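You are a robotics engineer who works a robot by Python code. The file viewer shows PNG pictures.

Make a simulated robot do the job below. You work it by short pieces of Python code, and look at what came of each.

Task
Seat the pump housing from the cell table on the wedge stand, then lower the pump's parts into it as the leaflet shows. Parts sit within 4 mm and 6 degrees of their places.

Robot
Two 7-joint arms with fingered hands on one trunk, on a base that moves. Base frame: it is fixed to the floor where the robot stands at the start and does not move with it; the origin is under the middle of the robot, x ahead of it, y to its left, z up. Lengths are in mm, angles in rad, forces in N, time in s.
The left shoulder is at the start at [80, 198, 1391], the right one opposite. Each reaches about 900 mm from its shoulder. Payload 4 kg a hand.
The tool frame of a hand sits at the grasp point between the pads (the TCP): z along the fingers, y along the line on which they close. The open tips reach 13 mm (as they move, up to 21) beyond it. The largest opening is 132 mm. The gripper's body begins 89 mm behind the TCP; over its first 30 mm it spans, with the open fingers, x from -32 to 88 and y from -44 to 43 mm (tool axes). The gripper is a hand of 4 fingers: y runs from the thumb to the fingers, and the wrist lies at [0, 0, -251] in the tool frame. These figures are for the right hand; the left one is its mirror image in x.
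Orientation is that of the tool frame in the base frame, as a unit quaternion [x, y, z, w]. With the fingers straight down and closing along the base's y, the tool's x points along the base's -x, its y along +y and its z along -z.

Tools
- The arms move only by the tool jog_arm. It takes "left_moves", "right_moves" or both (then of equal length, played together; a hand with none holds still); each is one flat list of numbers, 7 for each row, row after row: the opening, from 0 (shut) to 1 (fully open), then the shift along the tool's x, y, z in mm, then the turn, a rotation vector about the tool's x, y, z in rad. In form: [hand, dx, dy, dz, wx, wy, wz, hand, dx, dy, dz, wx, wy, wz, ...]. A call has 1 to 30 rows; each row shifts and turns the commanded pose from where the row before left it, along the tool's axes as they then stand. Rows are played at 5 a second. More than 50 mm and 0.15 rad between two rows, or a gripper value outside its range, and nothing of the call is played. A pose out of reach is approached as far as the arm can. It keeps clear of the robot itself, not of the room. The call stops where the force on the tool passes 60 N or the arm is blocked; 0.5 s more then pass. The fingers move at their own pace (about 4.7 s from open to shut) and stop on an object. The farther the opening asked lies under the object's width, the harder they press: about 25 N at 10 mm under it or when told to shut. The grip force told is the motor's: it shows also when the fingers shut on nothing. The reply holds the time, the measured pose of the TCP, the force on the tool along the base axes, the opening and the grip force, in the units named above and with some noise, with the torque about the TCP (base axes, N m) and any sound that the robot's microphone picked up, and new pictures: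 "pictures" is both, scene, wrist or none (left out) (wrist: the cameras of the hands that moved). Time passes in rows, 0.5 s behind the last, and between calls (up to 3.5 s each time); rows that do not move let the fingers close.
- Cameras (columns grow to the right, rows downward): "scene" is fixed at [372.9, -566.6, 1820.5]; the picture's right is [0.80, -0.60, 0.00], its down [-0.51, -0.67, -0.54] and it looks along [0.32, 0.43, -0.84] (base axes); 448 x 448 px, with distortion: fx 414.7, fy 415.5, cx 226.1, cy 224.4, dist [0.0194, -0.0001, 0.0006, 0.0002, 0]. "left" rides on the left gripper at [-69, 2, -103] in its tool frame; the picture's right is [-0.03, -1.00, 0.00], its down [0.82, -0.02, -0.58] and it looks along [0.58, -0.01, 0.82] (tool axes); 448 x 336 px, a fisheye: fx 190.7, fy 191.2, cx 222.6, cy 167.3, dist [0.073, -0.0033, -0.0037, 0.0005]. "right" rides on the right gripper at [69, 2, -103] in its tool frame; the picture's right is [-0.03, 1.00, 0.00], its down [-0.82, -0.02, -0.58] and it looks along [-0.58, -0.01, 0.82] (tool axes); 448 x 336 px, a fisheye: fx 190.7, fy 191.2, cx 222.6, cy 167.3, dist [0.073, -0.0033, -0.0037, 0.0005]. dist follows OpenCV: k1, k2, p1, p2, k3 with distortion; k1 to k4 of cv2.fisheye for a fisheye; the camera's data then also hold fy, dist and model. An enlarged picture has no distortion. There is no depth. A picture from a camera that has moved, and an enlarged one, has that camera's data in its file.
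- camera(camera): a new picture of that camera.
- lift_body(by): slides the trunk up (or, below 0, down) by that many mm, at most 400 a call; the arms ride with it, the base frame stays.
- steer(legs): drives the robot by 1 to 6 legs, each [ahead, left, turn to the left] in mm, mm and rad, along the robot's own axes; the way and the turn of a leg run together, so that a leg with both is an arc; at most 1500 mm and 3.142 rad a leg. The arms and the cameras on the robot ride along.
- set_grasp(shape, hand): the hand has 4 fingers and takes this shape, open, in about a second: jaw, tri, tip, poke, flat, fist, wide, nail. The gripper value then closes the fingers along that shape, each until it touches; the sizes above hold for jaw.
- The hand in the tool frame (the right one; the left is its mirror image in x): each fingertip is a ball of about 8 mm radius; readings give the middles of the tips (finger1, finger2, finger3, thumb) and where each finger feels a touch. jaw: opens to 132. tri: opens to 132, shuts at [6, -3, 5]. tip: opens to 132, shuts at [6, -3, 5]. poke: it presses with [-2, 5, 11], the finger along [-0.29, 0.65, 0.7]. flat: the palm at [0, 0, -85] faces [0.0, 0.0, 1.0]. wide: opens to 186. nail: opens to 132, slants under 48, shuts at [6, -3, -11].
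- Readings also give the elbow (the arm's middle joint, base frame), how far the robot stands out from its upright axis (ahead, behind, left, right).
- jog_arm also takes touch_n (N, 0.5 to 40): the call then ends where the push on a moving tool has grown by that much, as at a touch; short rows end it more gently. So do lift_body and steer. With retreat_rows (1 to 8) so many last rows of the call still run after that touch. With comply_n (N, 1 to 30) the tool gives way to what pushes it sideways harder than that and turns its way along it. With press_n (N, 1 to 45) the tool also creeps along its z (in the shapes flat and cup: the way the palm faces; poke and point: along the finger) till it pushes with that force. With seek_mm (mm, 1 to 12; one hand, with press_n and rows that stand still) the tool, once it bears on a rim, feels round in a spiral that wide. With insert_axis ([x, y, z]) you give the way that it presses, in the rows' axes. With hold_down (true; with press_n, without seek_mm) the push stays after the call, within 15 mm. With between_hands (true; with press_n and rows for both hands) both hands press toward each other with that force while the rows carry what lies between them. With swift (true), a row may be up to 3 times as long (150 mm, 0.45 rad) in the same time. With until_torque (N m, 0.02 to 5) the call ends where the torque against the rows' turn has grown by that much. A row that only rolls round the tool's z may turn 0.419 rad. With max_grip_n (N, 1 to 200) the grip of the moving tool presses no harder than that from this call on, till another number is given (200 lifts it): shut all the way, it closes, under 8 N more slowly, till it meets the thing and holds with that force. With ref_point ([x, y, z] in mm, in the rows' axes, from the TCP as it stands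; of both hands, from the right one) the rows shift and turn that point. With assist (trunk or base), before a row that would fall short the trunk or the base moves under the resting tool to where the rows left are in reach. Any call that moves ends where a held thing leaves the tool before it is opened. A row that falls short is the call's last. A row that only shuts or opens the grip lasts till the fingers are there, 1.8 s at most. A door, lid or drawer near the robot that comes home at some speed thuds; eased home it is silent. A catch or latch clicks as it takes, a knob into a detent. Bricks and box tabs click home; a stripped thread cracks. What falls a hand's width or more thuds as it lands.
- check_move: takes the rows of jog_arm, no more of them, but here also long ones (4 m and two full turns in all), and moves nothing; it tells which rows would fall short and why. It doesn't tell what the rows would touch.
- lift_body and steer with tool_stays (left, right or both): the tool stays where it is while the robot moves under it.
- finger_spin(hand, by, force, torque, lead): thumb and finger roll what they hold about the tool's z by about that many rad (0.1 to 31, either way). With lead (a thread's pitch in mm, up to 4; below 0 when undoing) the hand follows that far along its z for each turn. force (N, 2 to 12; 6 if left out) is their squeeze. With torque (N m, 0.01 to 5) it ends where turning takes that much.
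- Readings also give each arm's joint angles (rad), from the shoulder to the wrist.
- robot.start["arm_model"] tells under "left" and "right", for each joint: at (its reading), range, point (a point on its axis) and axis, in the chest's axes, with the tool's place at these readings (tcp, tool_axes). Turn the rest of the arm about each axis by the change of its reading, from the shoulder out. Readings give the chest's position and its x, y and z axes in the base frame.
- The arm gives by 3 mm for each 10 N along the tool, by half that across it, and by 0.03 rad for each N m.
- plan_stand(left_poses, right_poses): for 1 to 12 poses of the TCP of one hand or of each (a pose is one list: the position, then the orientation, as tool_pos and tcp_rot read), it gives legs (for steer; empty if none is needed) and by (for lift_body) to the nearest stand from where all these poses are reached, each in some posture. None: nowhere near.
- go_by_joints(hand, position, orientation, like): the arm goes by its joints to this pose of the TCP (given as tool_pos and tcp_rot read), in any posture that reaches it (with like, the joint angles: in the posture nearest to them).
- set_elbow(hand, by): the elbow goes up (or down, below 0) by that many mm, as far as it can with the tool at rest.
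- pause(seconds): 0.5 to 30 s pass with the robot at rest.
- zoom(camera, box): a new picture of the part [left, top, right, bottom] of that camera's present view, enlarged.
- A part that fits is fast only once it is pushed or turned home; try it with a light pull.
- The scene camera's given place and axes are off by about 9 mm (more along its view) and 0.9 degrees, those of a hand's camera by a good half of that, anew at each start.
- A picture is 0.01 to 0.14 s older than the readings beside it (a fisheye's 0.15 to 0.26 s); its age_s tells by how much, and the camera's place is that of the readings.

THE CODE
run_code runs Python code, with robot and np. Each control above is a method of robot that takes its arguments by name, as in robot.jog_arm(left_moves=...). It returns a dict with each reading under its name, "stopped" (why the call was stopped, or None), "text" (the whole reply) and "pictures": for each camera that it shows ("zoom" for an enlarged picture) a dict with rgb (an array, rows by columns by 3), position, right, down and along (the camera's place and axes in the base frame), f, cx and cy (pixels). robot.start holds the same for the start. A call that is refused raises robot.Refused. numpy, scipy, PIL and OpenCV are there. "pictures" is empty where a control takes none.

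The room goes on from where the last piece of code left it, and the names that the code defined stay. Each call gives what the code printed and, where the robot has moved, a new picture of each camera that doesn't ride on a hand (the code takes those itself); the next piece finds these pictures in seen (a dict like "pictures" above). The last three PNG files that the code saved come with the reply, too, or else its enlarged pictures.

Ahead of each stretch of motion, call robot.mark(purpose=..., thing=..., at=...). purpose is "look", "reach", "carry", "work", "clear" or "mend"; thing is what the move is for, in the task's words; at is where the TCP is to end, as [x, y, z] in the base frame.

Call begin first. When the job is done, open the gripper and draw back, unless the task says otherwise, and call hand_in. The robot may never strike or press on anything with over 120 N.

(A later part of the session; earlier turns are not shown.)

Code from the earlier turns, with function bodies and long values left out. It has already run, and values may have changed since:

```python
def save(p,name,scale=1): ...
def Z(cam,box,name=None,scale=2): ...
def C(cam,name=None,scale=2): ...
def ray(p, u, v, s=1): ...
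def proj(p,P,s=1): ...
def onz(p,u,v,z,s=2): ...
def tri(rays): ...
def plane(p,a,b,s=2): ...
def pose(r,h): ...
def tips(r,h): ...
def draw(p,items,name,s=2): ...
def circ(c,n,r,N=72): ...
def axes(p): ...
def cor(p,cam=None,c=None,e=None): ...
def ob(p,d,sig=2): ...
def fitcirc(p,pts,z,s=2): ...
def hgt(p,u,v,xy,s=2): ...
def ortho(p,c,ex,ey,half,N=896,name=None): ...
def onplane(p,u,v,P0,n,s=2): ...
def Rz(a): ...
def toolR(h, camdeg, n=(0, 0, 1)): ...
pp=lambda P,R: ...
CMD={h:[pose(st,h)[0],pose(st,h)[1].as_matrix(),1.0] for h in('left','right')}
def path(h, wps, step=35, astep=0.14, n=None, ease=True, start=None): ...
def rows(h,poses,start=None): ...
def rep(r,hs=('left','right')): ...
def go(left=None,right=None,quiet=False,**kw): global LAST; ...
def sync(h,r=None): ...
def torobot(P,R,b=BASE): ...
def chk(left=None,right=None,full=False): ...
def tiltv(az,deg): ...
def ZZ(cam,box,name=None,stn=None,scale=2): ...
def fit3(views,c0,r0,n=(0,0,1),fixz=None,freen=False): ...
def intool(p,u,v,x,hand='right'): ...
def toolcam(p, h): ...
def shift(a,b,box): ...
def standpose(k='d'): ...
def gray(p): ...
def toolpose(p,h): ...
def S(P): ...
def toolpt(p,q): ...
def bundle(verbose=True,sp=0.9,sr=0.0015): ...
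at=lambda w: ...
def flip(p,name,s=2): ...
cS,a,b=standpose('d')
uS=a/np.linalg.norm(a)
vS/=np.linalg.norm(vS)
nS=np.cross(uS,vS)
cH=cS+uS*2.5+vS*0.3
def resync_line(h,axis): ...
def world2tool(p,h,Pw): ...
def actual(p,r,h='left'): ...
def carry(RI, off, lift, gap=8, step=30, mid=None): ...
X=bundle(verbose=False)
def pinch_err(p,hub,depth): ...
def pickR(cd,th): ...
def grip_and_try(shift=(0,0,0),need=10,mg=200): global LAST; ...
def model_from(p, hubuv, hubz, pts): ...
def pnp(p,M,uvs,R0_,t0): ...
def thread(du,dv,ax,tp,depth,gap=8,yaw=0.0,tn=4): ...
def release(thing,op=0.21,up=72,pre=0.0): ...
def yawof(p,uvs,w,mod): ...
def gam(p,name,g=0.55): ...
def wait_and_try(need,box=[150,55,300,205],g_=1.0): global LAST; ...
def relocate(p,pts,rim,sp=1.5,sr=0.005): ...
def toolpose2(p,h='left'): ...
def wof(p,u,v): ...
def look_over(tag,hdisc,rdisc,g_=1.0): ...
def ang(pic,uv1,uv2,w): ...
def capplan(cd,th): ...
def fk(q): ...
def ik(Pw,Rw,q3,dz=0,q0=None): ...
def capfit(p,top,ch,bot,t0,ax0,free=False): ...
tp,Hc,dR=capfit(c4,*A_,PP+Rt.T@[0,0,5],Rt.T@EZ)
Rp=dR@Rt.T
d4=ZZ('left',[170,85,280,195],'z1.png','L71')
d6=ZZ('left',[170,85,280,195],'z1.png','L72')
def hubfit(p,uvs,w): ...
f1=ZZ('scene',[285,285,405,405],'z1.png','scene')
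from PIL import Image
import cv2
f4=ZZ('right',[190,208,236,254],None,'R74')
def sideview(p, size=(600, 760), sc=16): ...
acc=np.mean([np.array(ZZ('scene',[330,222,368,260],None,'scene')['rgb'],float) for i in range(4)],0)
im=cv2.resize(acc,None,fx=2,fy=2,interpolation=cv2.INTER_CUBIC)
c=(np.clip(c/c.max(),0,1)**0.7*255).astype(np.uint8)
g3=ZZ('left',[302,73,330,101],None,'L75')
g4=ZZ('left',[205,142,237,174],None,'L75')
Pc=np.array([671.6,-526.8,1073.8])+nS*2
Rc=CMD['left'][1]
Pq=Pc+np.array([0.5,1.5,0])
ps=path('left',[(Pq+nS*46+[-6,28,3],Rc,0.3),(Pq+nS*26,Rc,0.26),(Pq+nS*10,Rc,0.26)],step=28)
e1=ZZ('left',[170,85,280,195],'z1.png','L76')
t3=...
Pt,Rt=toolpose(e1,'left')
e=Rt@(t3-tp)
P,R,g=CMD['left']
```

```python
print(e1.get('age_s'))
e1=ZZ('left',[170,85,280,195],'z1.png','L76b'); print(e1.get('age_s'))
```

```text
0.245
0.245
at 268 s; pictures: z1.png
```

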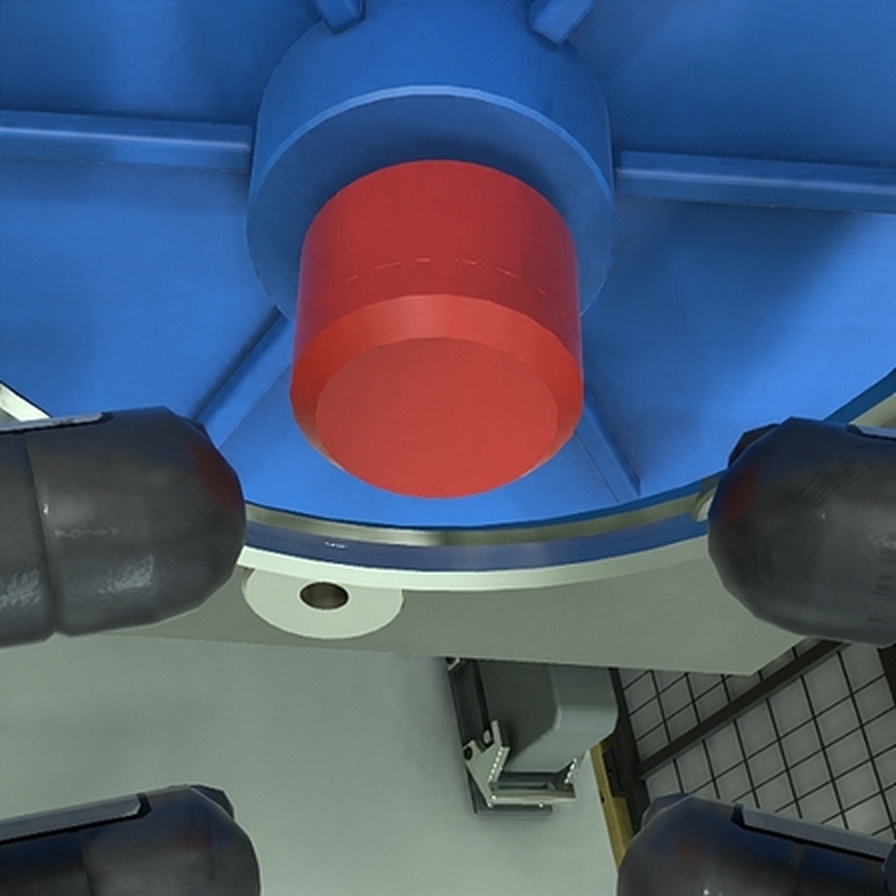

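```python
P,R,g=CMD['left']; Pg=P-nS*9.7-uS*0.6-vS*0.5
r=go(left=[(Pg+nS*5,R,g),(Pg+nS*1.5,R,g),(Pg,R,g)],touch_n=4)
e2=ZZ('left',[170,85,280,195],'z1.png','L77')
def redc(p):
    a_=np.array(p['rgb'],float); m=(a_[...,0]>1.8*a_[...,1])&(a_[...,0]>90); ys,xs=np.nonzero(m); return np.array([xs.mean(),ys.mean()])*2, m.sum()
print(redc(e2),redc(d4),redc(d6))
if not r['stopped'] and np.abs(redc(e2)[0]-redc(d4)[0]).max()<16:
    r=go(left=[(Pg,R,0)]*3,max_grip_n=20)
    e3=ZZ('left',[170,85,280,195],'z2.png','L78'); e4=ZZ('right',[190,200,236,246],None,'R78')
```

```text
t 269.5 stopped: None
left pos [ 669.9 -527.  1075.3] d_cmd [-1.  -1.6 -0.6] drot [-0.  4.  2.] F [0.4, 0.5, 0.8] T [0.04, 0.02, -0.01] w 34.0 gf 0.0
   tips [[-18.5, 25.1, -11.6], [18.0, 24.9, -10.8], [18.5, -25.3, -11.1], [-18.8, -25.2, -10.9]] q [-0.805, 0.717, 0.192, 1.227, 2.524, 1.897, 0.639]
   left joints allow a turn about the tool's z of : [3.665, -2.269]
   stops so far : 1
   chest [196.6, -122.4, 1356.6]
(array([449.807, 461.446]), np.int64(22440)) (array([453.336, 465.574]), np.int64(22659)) (array([449.356, 472.759]), np.int64(23200))
t 271.7 stopped: None
left pos [ 671.7 -526.6 1074.5] d_cmd [ 0.8 -1.2 -1.4] drot [ 2. -0.  0.] F [2.0, -2.0, 0.3] T [-0.05, -0.05, -0.04] w 7.4 gf 19.4
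   tips [[-18.0, 16.0, -12.0], [17.5, 5.2, -13.4], [17.6, -5.5, -11.6], [-19.2, -14.6, -12.3]] q [-0.805, 0.716, 0.192, 1.227, 2.525, 1.894, 0.639]
   left_mean force : [0.15, -0.47, -0.01]
   left_touch : [[-19.5, 10.2, -12.2], None, None, [-19.7, -9.4, -13.2]]
   right_mean force : [0.07, -0.04, -0.02]
   left joints allow a turn about the tool's z of : [3.665, -2.269]
   stops so far : 1
   chest [196.9, -122.2, 1356.7]
at 272 s; pictures: scene, z1.png, z2.png
```

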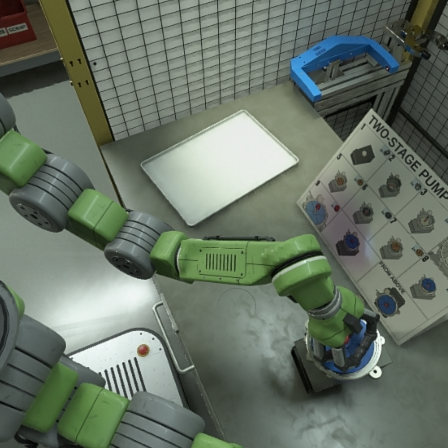

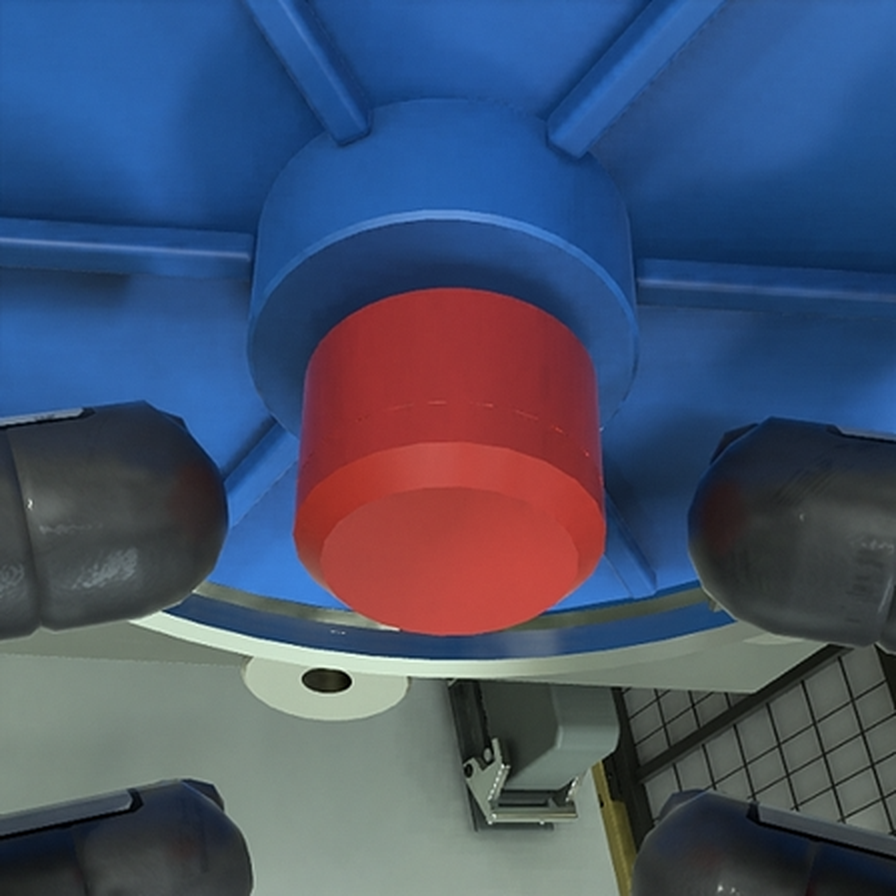

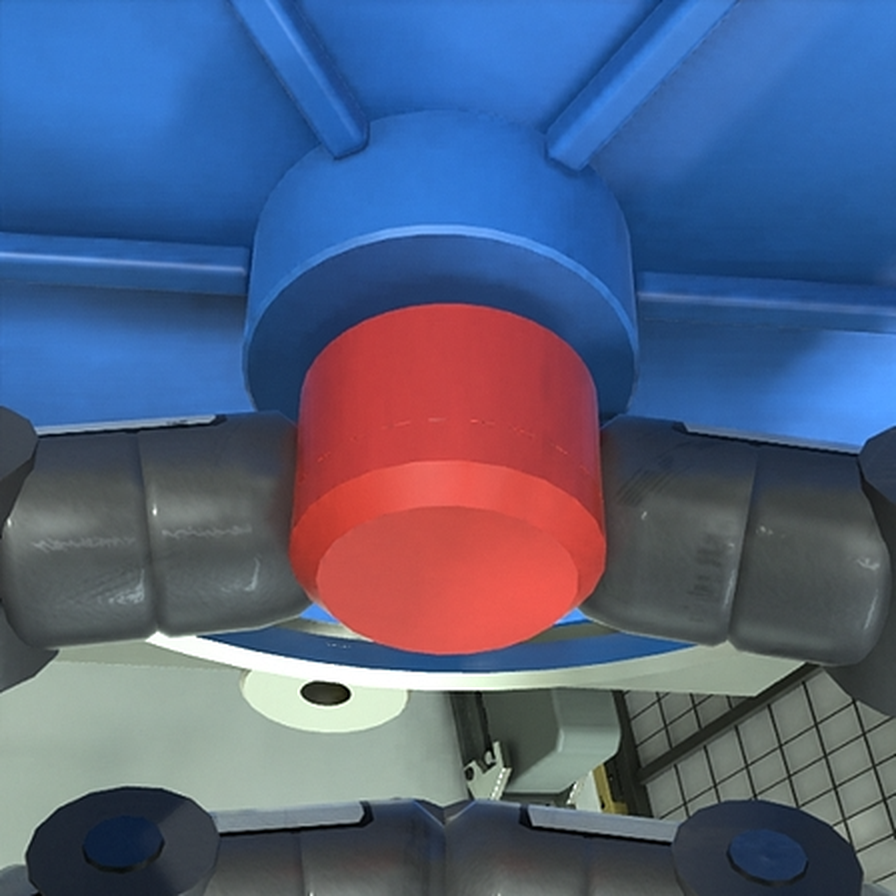

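```python
P,R,g=CMD['left']; Pg=P.copy()
robot.mark(purpose='work',thing='red cap',at=list(map(float,P-nS*3)))
r=go(left=[(P-nS*1.5,R,g),(P-nS*3,R,g),(P-nS*4.2,R,g)])
e5=ZZ('left',[170,85,280,195],'z1.png','L79'); e6=ZZ('right',[190,200,236,246],None,'R79')
Image.fromarray(np.hstack([sideview(e4),sideview(e6)])).save('z2.png')
```

```text
t 272.6 stopped: None
left pos [ 672.4 -527.  1073.7] d_cmd [ 0.6 -1.3  1.9] drot [-2.  0. -2.] F [0.7, -1.9, 3.7] T [0.11, 0.04, -0.02] w 7.6 gf 19.7
   tips [[-17.8, 14.6, -12.3], [17.5, 5.2, -13.4], [17.6, -5.5, -11.6], [-19.4, -13.0, -12.1]] q [-0.805, 0.719, 0.187, 1.222, 2.531, 1.881, 0.644]
   left_touch : [[-20.1, 10.8, -13.4], None, None, [-20.9, -10.1, -13.1]]
   left joints allow a turn about the tool's z of : [3.665, -2.269]
   stops so far : 1
   chest [196.3, -122.3, 1357.3]
elev 20.974063362070083
elev 20.98735418977327
at 273 s; pictures: scene, z1.png, z2.png
```

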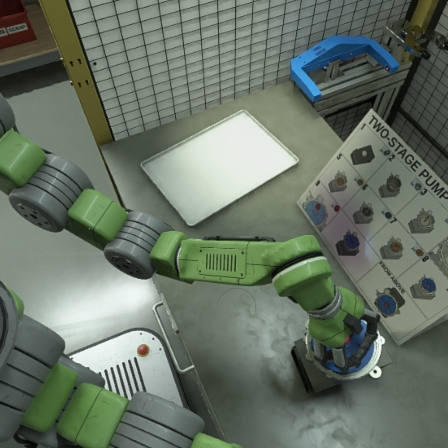

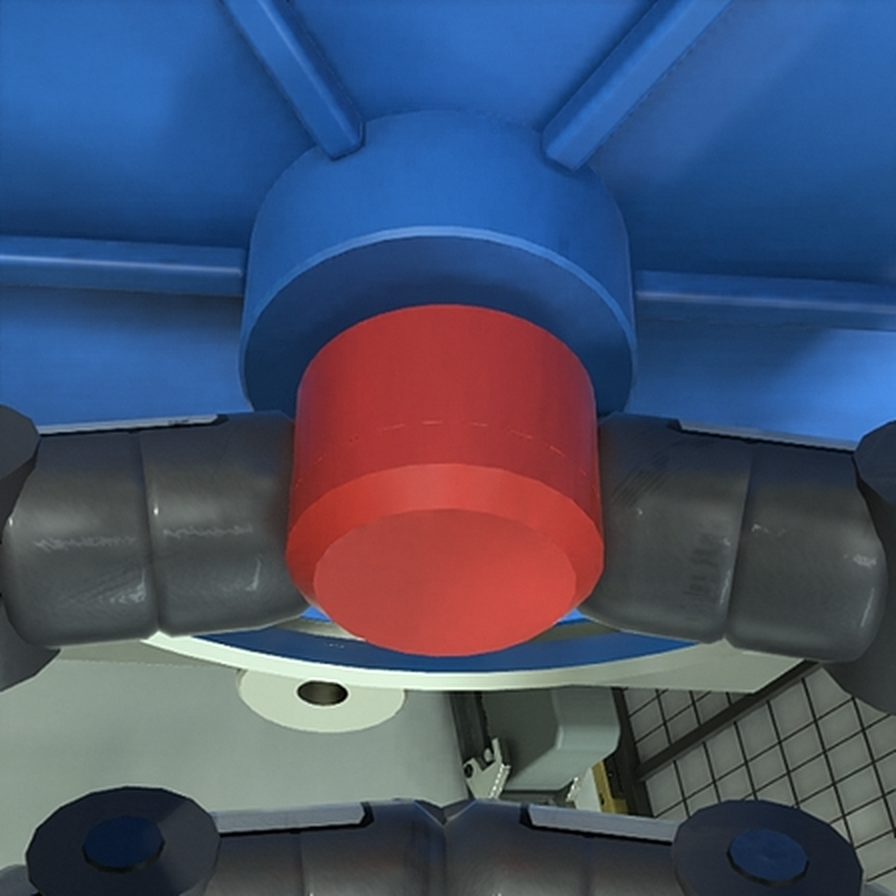

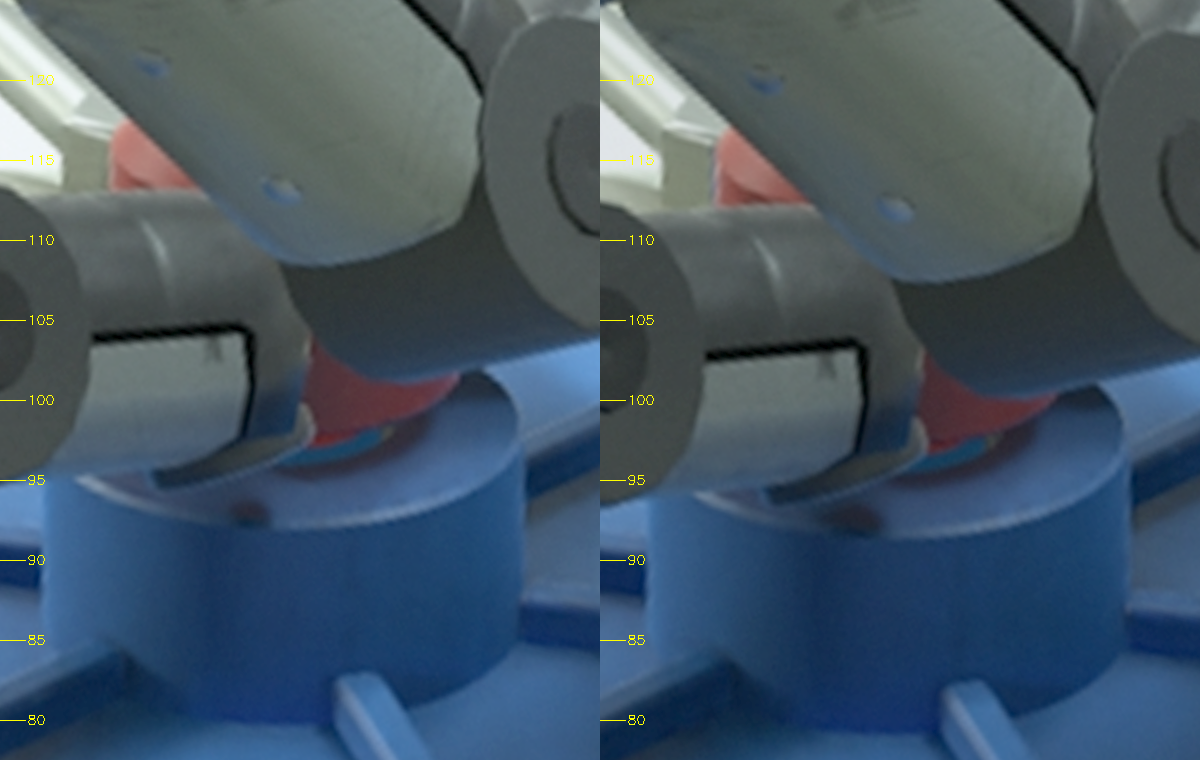

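```python
P,R,g=CMD['left']
r=go(left=[(P-nS*2,R,g),(P-nS*4.2,R,g)])
e7=ZZ('left',[170,85,280,195],'z1.png','L80'); e8=ZZ('right',[190,200,236,246],None,'R80')
Image.fromarray(np.hstack([sideview(e4),sideview(e8)])).save('z2.png')
```

```text
t 273.2 stopped: None
left pos [ 672.1 -528.6 1073.3] d_cmd [-0.6 -2.6  5.6] drot [-2.  0. -2.] F [0.8, -2.5, 6.8] T [0.19, 0.07, 0.01] w 7.9 gf 19.2
   tips [[-17.8, 14.6, -12.3], [17.5, 5.2, -13.4], [17.6, -5.5, -11.6], [-19.4, -13.0, -12.1]] q [-0.803, 0.721, 0.183, 1.218, 2.534, 1.874, 0.646]
   left_touch : [[-20.0, 9.9, -12.8], None, None, [-21.7, -8.8, -12.8]]
   left joints allow a turn about the tool's z of : [3.665, -2.269]
   stops so far : 1
   chest [196.1, -121.9, 1357.0]
elev 20.974063362070083
elev 21.035501688780602
at 273 s; pictures: scene, z1.png, z2.png
```

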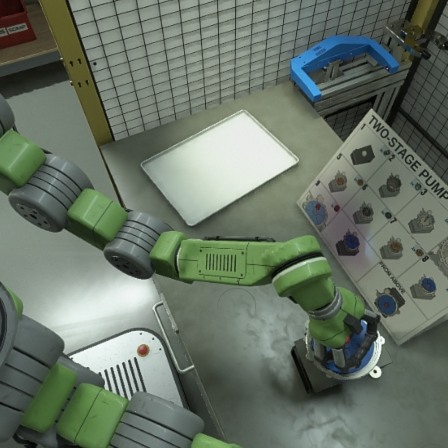

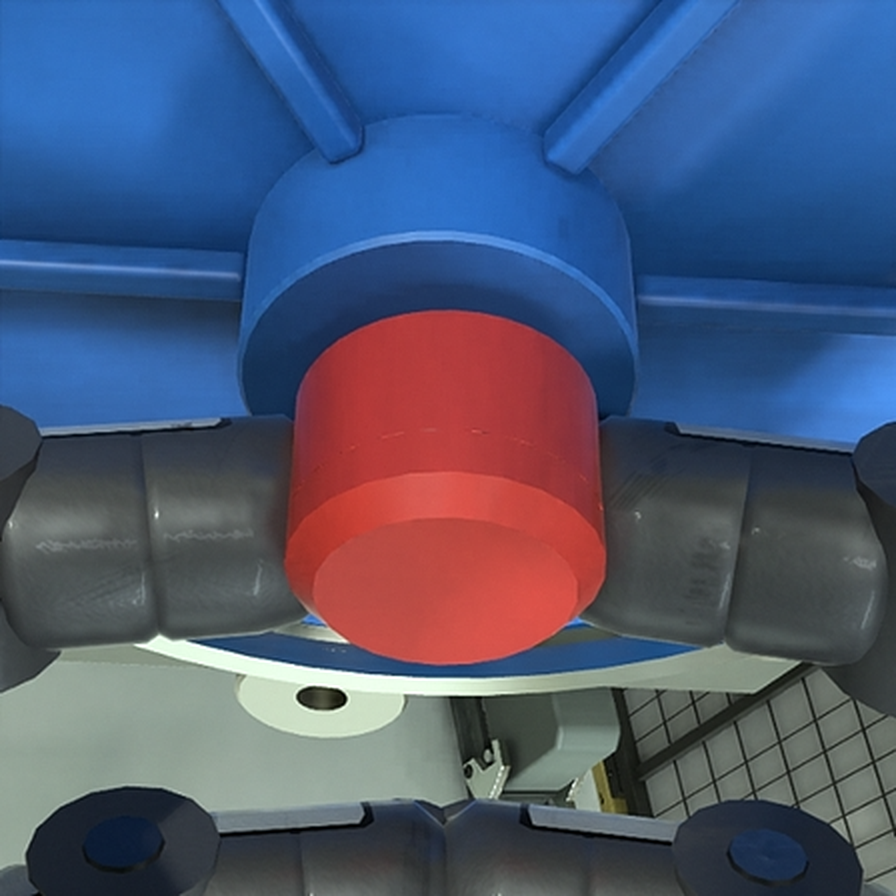

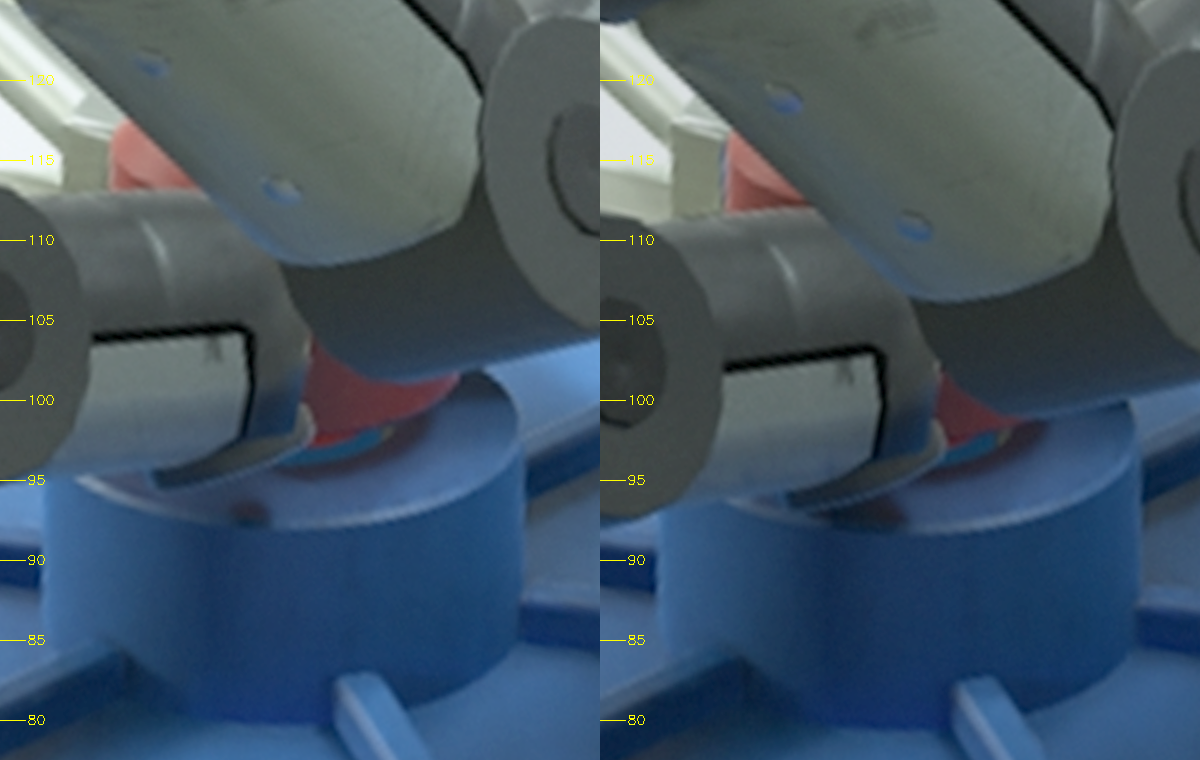

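```python
P,R,g=CMD['left']
r=go(left=[(Pg-nS*4,R,g),(Pg,R,g),(Pg+nS*2.5,R,g)]+[(Pg+nS*2.5,R,g)]*2)
e9=ZZ('left',[170,85,280,195],'z1.png','L81'); e10=ZZ('right',[190,200,236,246],None,'R81')
Image.fromarray(np.hstack([sideview(e4),sideview(e10)])).save('z2.png')
```

```text
t 274.2 stopped: None
left pos [ 671.1 -526.1 1076.1] d_cmd [ 0.7 -0.8 -2.2] drot [1. 3. 4.] F [0.5, -1.0, -5.7] T [-0.12, -0.07, -0.06] w 6.9 gf 19.8
   tips [[-18.2, 16.9, -12.0], [17.5, 5.2, -13.4], [17.6, -5.5, -11.6], [-19.4, -13.0, -12.1]] q [-0.805, 0.712, 0.195, 1.229, 2.524, 1.897, 0.639]
   left_mean force : [0.59, -1.48, -4.71]
   left_touch : [[-19.7, 10.9, -11.5], None, None, [-20.0, -8.8, -13.5]]
   right_mean force : [0.03, -0.09, -0.28]
   left joints allow a turn about the tool's z of : [3.665, -2.269]
   stops so far : 1
   chest [197.8, -123.0, 1356.5]
elev 20.974063362070083
elev 21.023913874099335
at 274 s; pictures: scene, z1.png, z2.png
```

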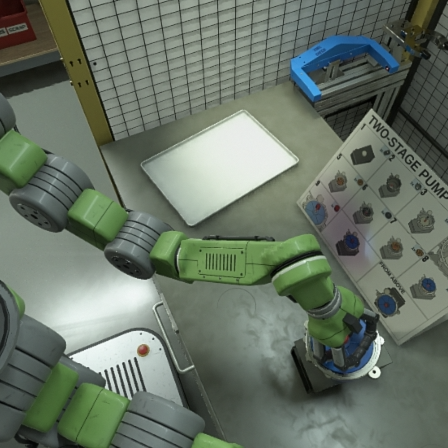

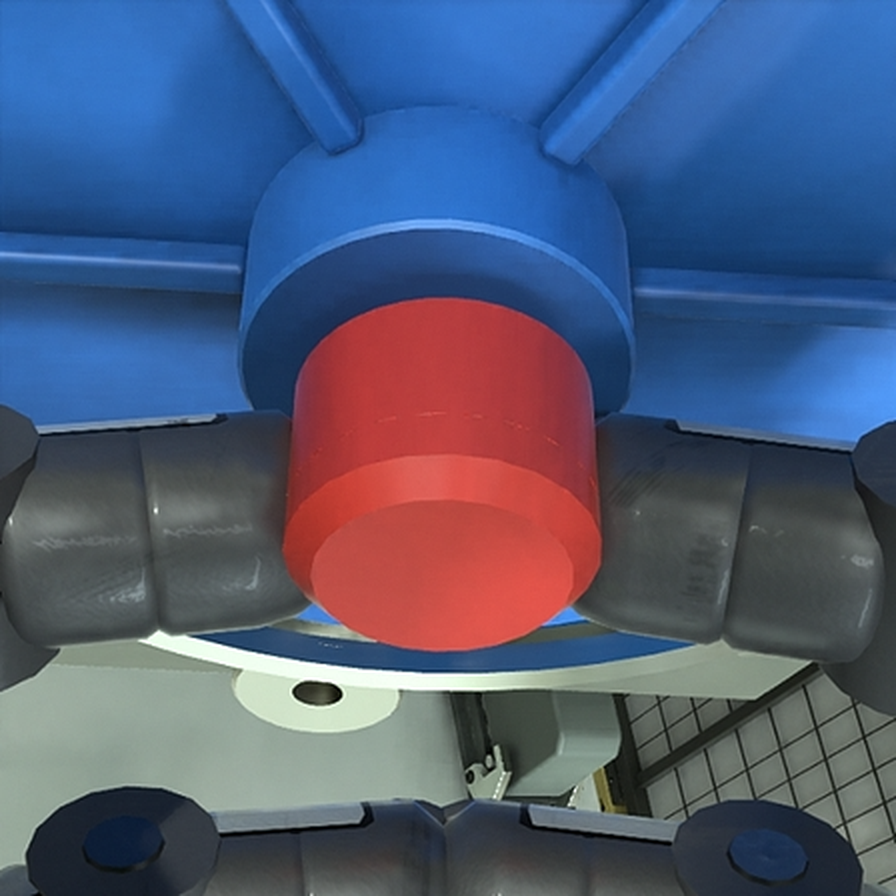

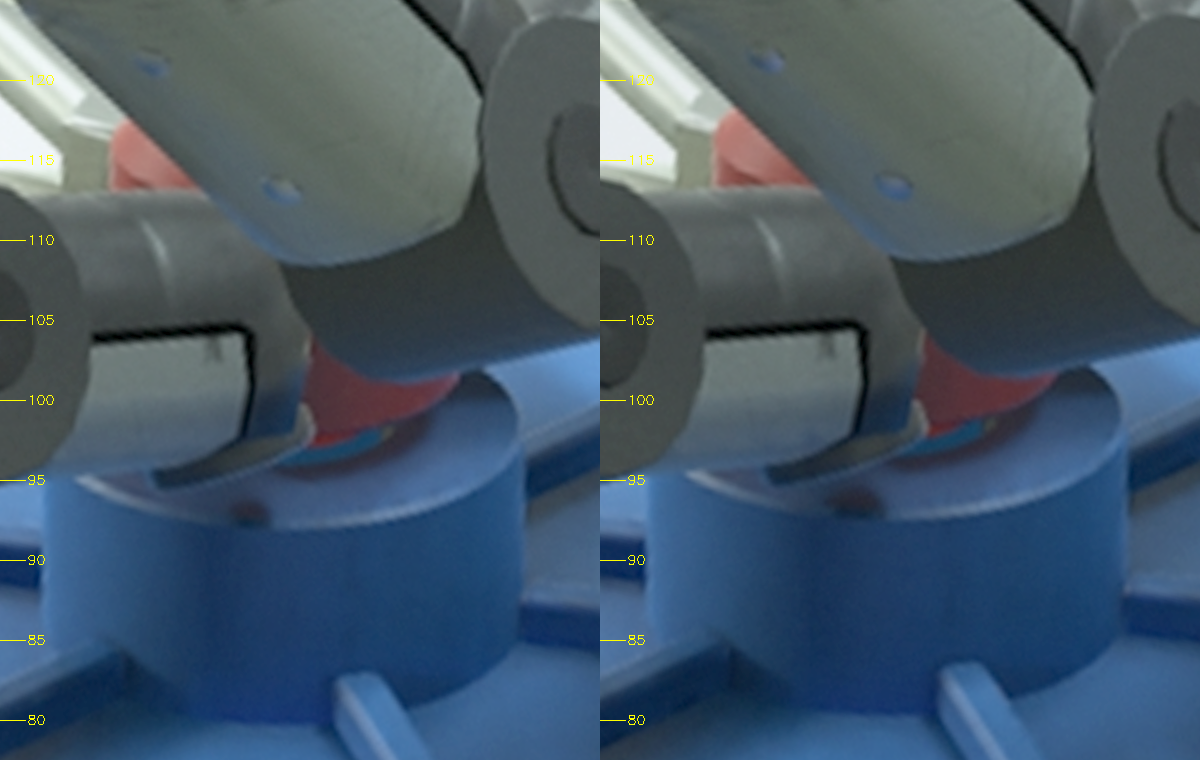

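```python
P,R,g=CMD['left']; P=Pg-nS*1.2
Pe=P+nS*60+np.array([-40,150,20])
robot.mark(purpose='clear',thing='red cap',at=list(map(float,Pe)))
r=go(left=[(P,R,g)]+[(P,R,0.27)]*2)
if r['left_grip_force']<1 and r['left_gripper_width']>30:
    ps=[(P+nS*6,R,0.27)]+path('left',[(P+nS*32,R,0.3),(P+nS*56+[-6,30,4],R,0.36),(Pe,R,0.5)],step=32,start=[P+nS*6,R,0.27])
    r=go(left=ps)
f5=ZZ('scene',[285,285,405,405],'z1.png','scene'); f6=ZZ('right',[155,150,265,260],None,'R82'); flip(f6,'z2.png'); f7=ZZ('right',[190,208,236,254],None,'R82')
Image.fromarray(np.hstack([sideview(f4),sideview(f7)])).save('z3.png')
g_=lambda p: cv2.cvtColor(np.array(p['rgb']),cv2.COLOR_RGB2GRAY).astype(np.float32)
for nm,(x0,y0,x1,y1) in dict(cap=(175,160,260,255),lug0=(105,20,190,110),lug1=(305,290,370,360),standL=(15,200,80,290),standR=(360,250,415,320),ribL=(105,185,170,215),ribR=(270,205,335,240)).items():
    print(nm,np.round(cv2.phaseCorrelate(g_(f1)[y0:y1,x0:x1],g_(f5)[y0:y1,x0:x1])[0],2))
```

```text
t 276.1 stopped: None
left pos [ 671.1 -525.9 1073.5] d_cmd [-0.1 -0.4 -1.2] drot [1. 3. 4.] F [0.0, 0.4, -1.5] T [-0.02, 0.01, 0.0] w 35.7 gf 0.1
   tips [[-17.7, 26.6, -10.6], [17.9, 26.1, -11.4], [18.4, -26.3, -11.1], [-19.0, -26.7, -11.1]] q [-0.805, 0.714, 0.192, 1.225, 2.525, 1.892, 0.642]
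   left_mean force : [-0.18, -0.02, -0.1]
   right_mean force : [-0.13, -0.02, -0.07]
   left joints allow a turn about the tool's z of : [3.665, -2.269]
   stops so far : 1
   chest [196.5, -121.8, 1357.1]
t 278.9 stopped: None
left pos [ 619.  -371.  1151.1] d_cmd [ 0.6  0.4 -2.1] drot [1. 3. 4.] F [0.5, 0.5, 0.7] T [0.0, -0.03, 0.01] w 65.9 gf 0.0
   tips [[-18.1, 40.7, 0.0], [17.5, 41.3, 1.4], [17.8, -41.2, 0.6], [-19.3, -40.6, 2.1]] q [-0.714, 0.206, 0.745, 1.628, 2.054, 2.679, 0.058]
   left joints allow a turn about the tool's z of : [3.491, -2.967]
   stops so far : 1
   chest [196.5, -120.7, 1357.2]
elev 21.011027916243304
elev 21.25409966310843
cap [-3.04  0.22]
lug0 [-1.75  0.15]
lug1 [-3.37  0.71]
standL [-0.56  0.27]
standR [ 0.03 -0.05]
ribL [0.02 0.9 ]
ribR [-1.09  0.02]
at 279 s; pictures: scene, z1.png, z2.png, z3.png
```

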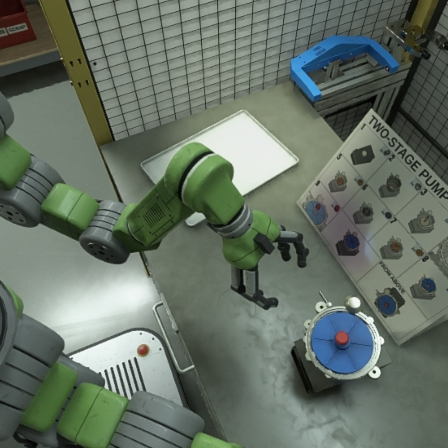

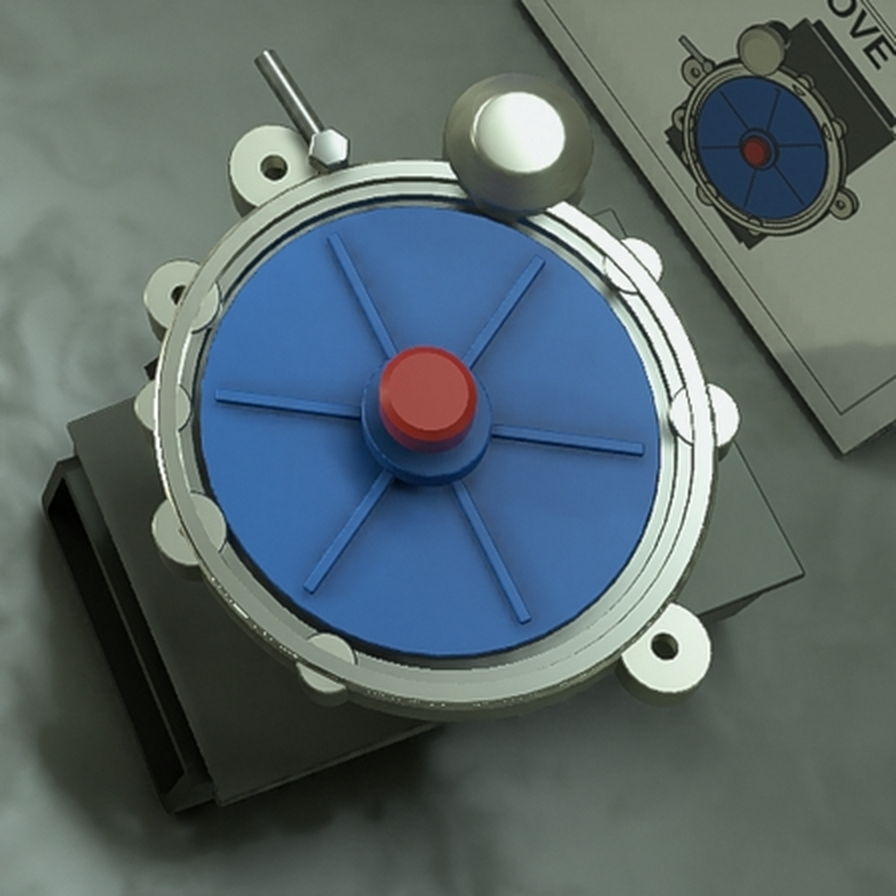

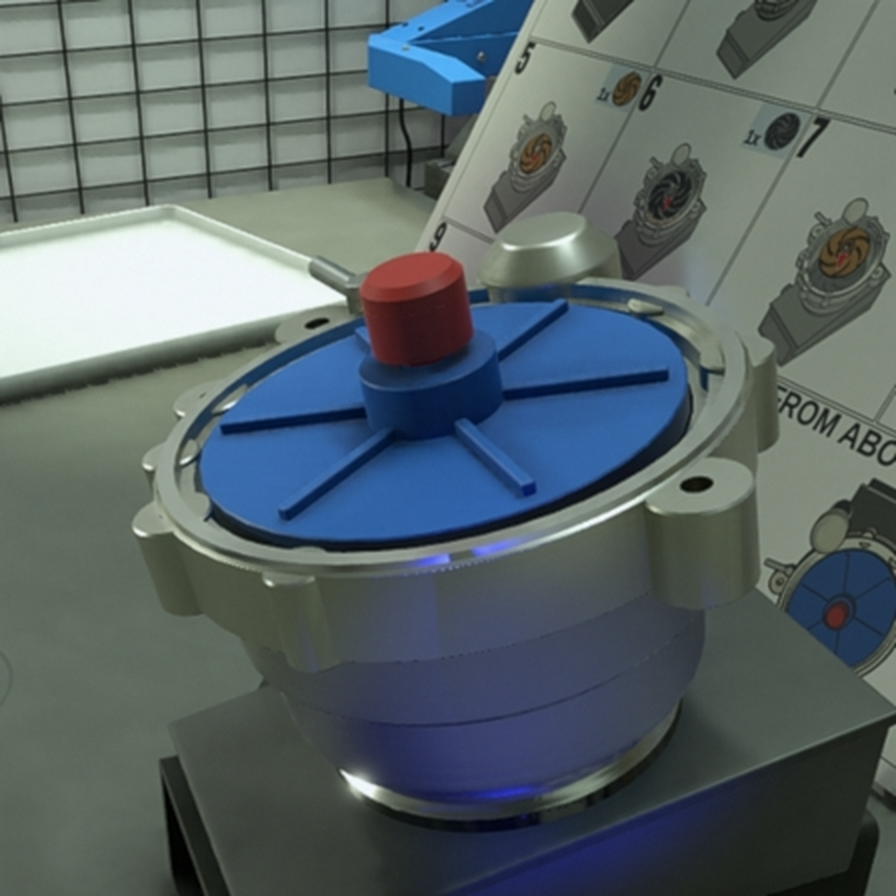

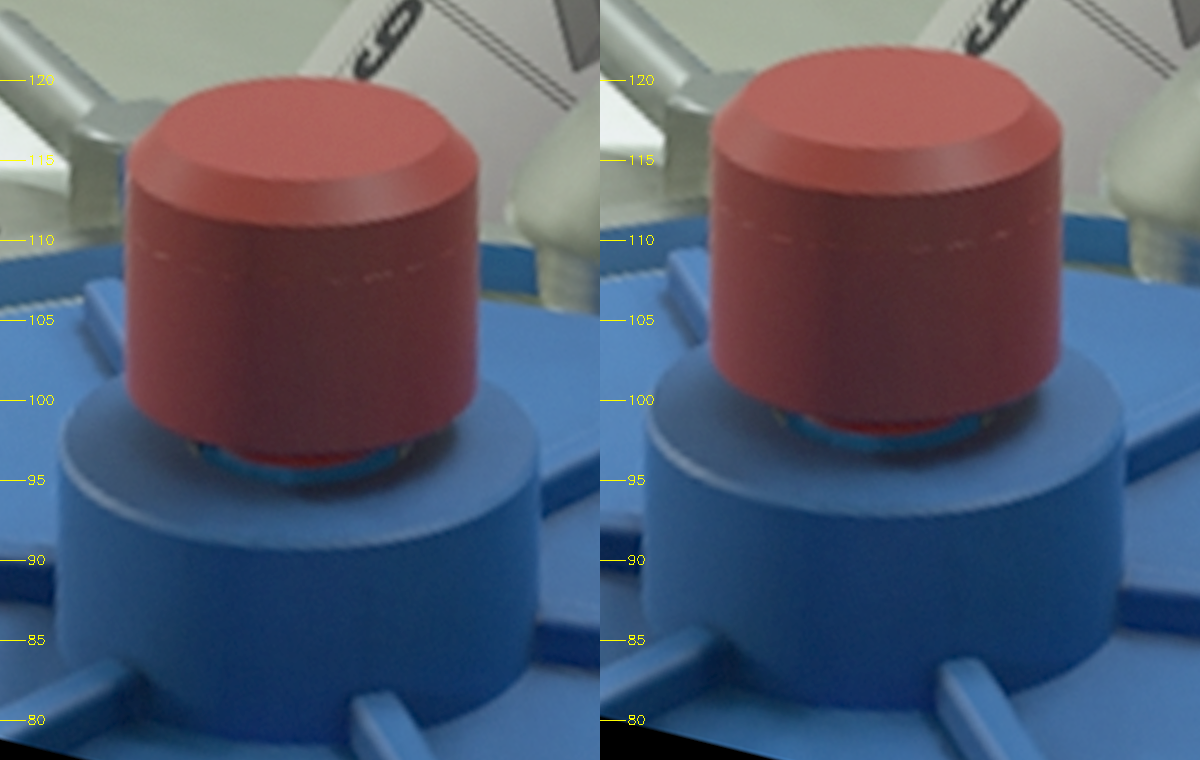

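```python
LAST=r=robot.pause(seconds=3)
f8=ZZ('scene',[285,285,405,405],None,'scene')
def shift(a_,b_,box):
    x0,y0,x1,y1=box; A=cv2.resize(g_(a_),None,fx=4,fy=4,interpolation=cv2.INTER_CUBIC); B=cv2.resize(g_(b_),None,fx=4,fy=4,interpolation=cv2.INTER_CUBIC)
    m=cv2.matchTemplate(B[4*y0-32:4*y1+32,4*x0-32:4*x1+32],A[4*y0:4*y1,4*x0:4*x1],cv2.TM_CCOEFF_NORMED); return (np.array(cv2.minMaxLoc(m)[3])-32)/4
for nm,b in dict(cap=(185,168,250,245),lug0=(125,70,150,95),lug1=(320,310,346,336),standL=(15,200,50,260),standR=(380,260,415,310)).items():
    print(nm,shift(f1,f5,b),shift(f5,f8,b))
L0=S(onplane(f5,274,167,cS+nS*86,nS)); L1=S(onplane(f5,664,646,cS+nS*86,nS)); print(L0,L1, S(X['lug0s']),S(X['lug1s']))
L0o=S(onplane(f1,278,167,cS+nS*86,nS)); L1o=S(onplane(f1,671,645,cS+nS*86,nS)); print(L0o,L1o)
print([np.degrees(np.arctan2(*(a_-b_)[1::-1])).round(1) for a_,b_ in ((L0,L1),(L0o,L1o),(S(X['lug0s']),S(X['lug1s'])))])
print('cap',S(onplane(f5,427,394,cS+nS*119.5,nS)),'cH',S(cH))
print(ang(f5,(217,396),(643,450),90),ang(f5,(333,238),(524,619),90),ang(f5,(308,589),(540,259),90))
print([S(onplane(f5,u,v,cS,nS)).round(1) for u,v in ((67,427),(218,803),(804,573),(612,210))])
g5=ZZ('scene',[366,280,412,326],None,'scene'); gam(g5,'z1.png',0.6)
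g6=ZZ('scene',[340,132,386,178],None,'scene'); gam(g6,'z2.png',0.6)
g7=ZZ('left',[160,50,280,170],None,'L83'); flip(g7,'z3.png')
```

```text
cap [-3.    0.25] [0. 0.]
lug0 [-2.25  0.25] [0. 0.]
lug1 [-3.5  1. ] [0. 0.]
standL [0. 0.] [0. 0.]
standR [0. 0.] [0. 0.]
[-6.319 72.82  86.   ] [ 27.943 -64.171  86.   ] [-5.346 72.609 85.896] [ 29.592 -64.352  86.487]
[-5.401 72.44  86.   ] [ 29.493 -64.515  86.   ]
[np.float64(104.0), np.float64(104.3), np.float64(104.3)]
cap [  0.05    0.873 119.5  ] cH [2.5 0.3 0. ]
(np.float64(151.2), np.float64(99.3), array([-43.4,  24.5,  90. ]), array([ 43.6, -23.3,  90. ])) (np.float64(91.2), np.float64(98.1), array([-1. , 49.7, 90. ]), array([  1. , -48.3,  90. ])) (np.float64(-148.9), np.float64(99.0), array([-42.2, -24.8,  90. ]), array([42.5, 26.4, 90. ]))
[array([-79.9,  51.3,   0. ]), array([-81.1, -51.2,   0. ]), array([ 80.6, -51.1,   0. ]), array([80.6, 51.3, -0. ])]
at 282 s; pictures: scene, z1.png, z2.png, z3.png
```

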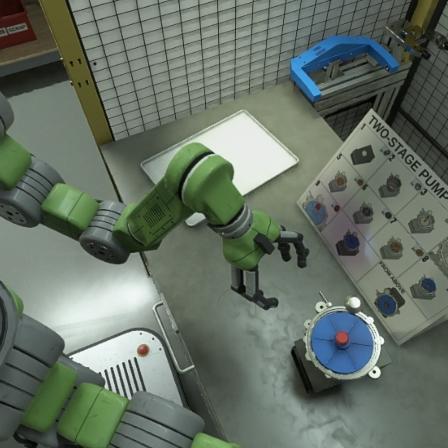

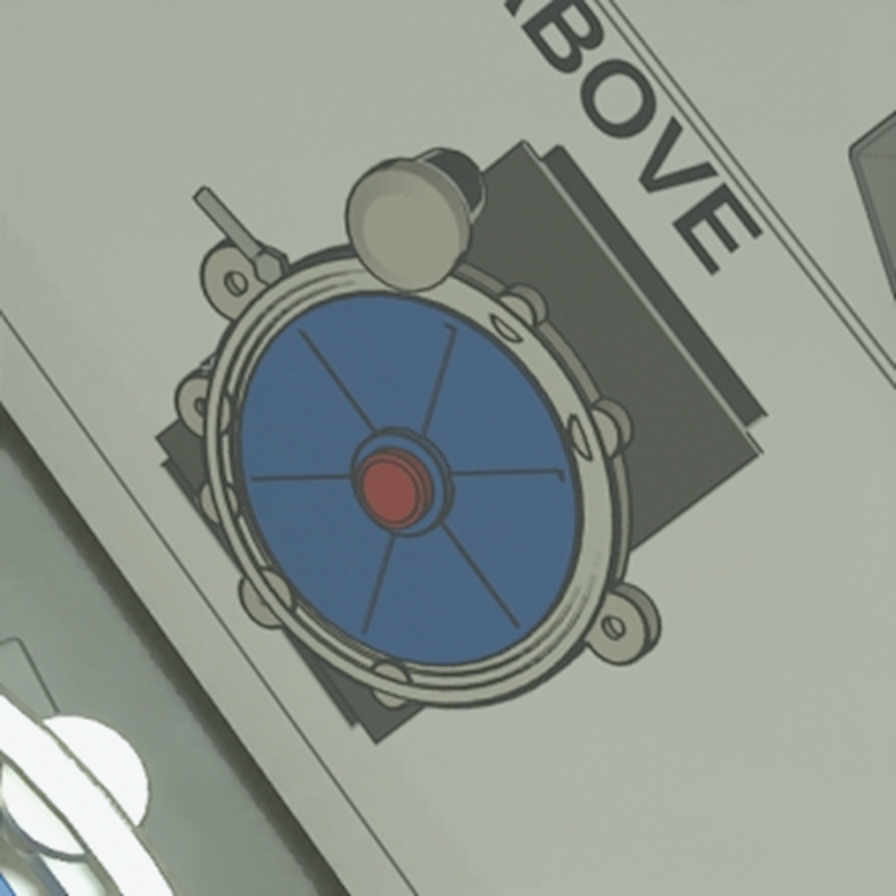

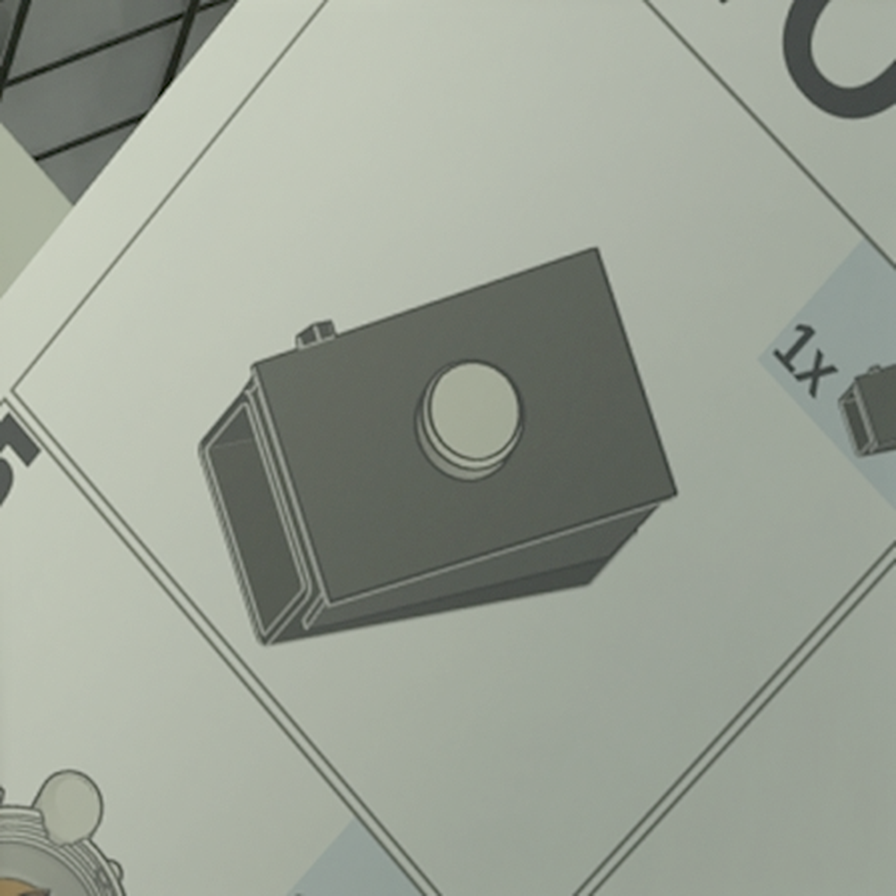

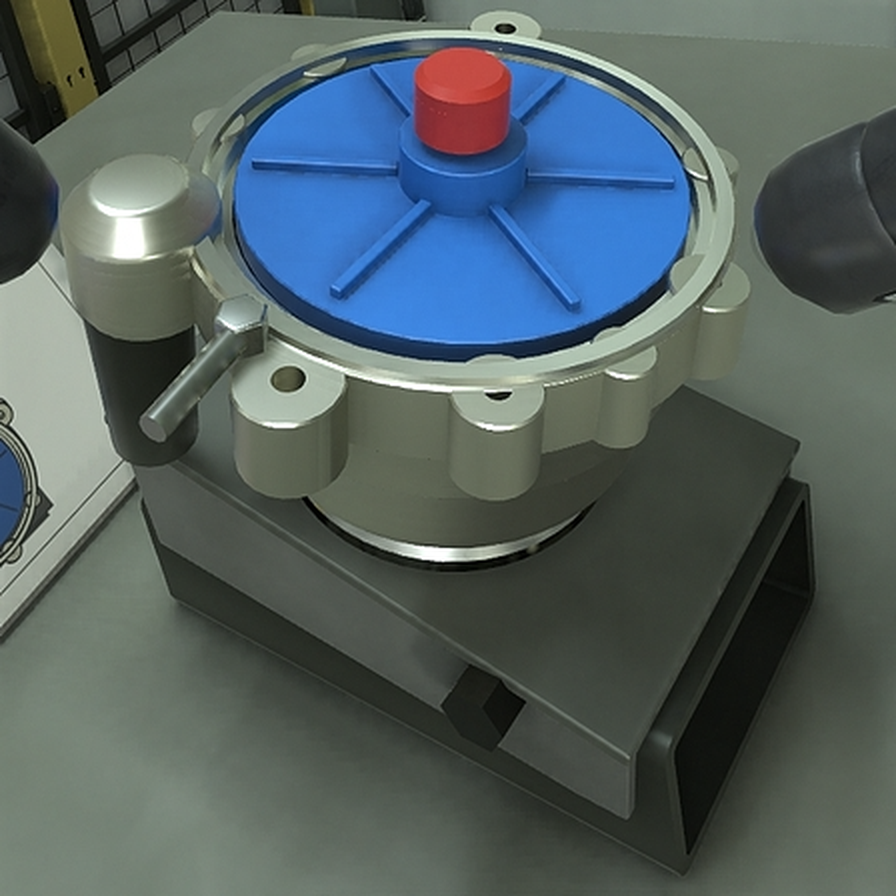

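Request:
hand_in()

```text
Handed in.
```

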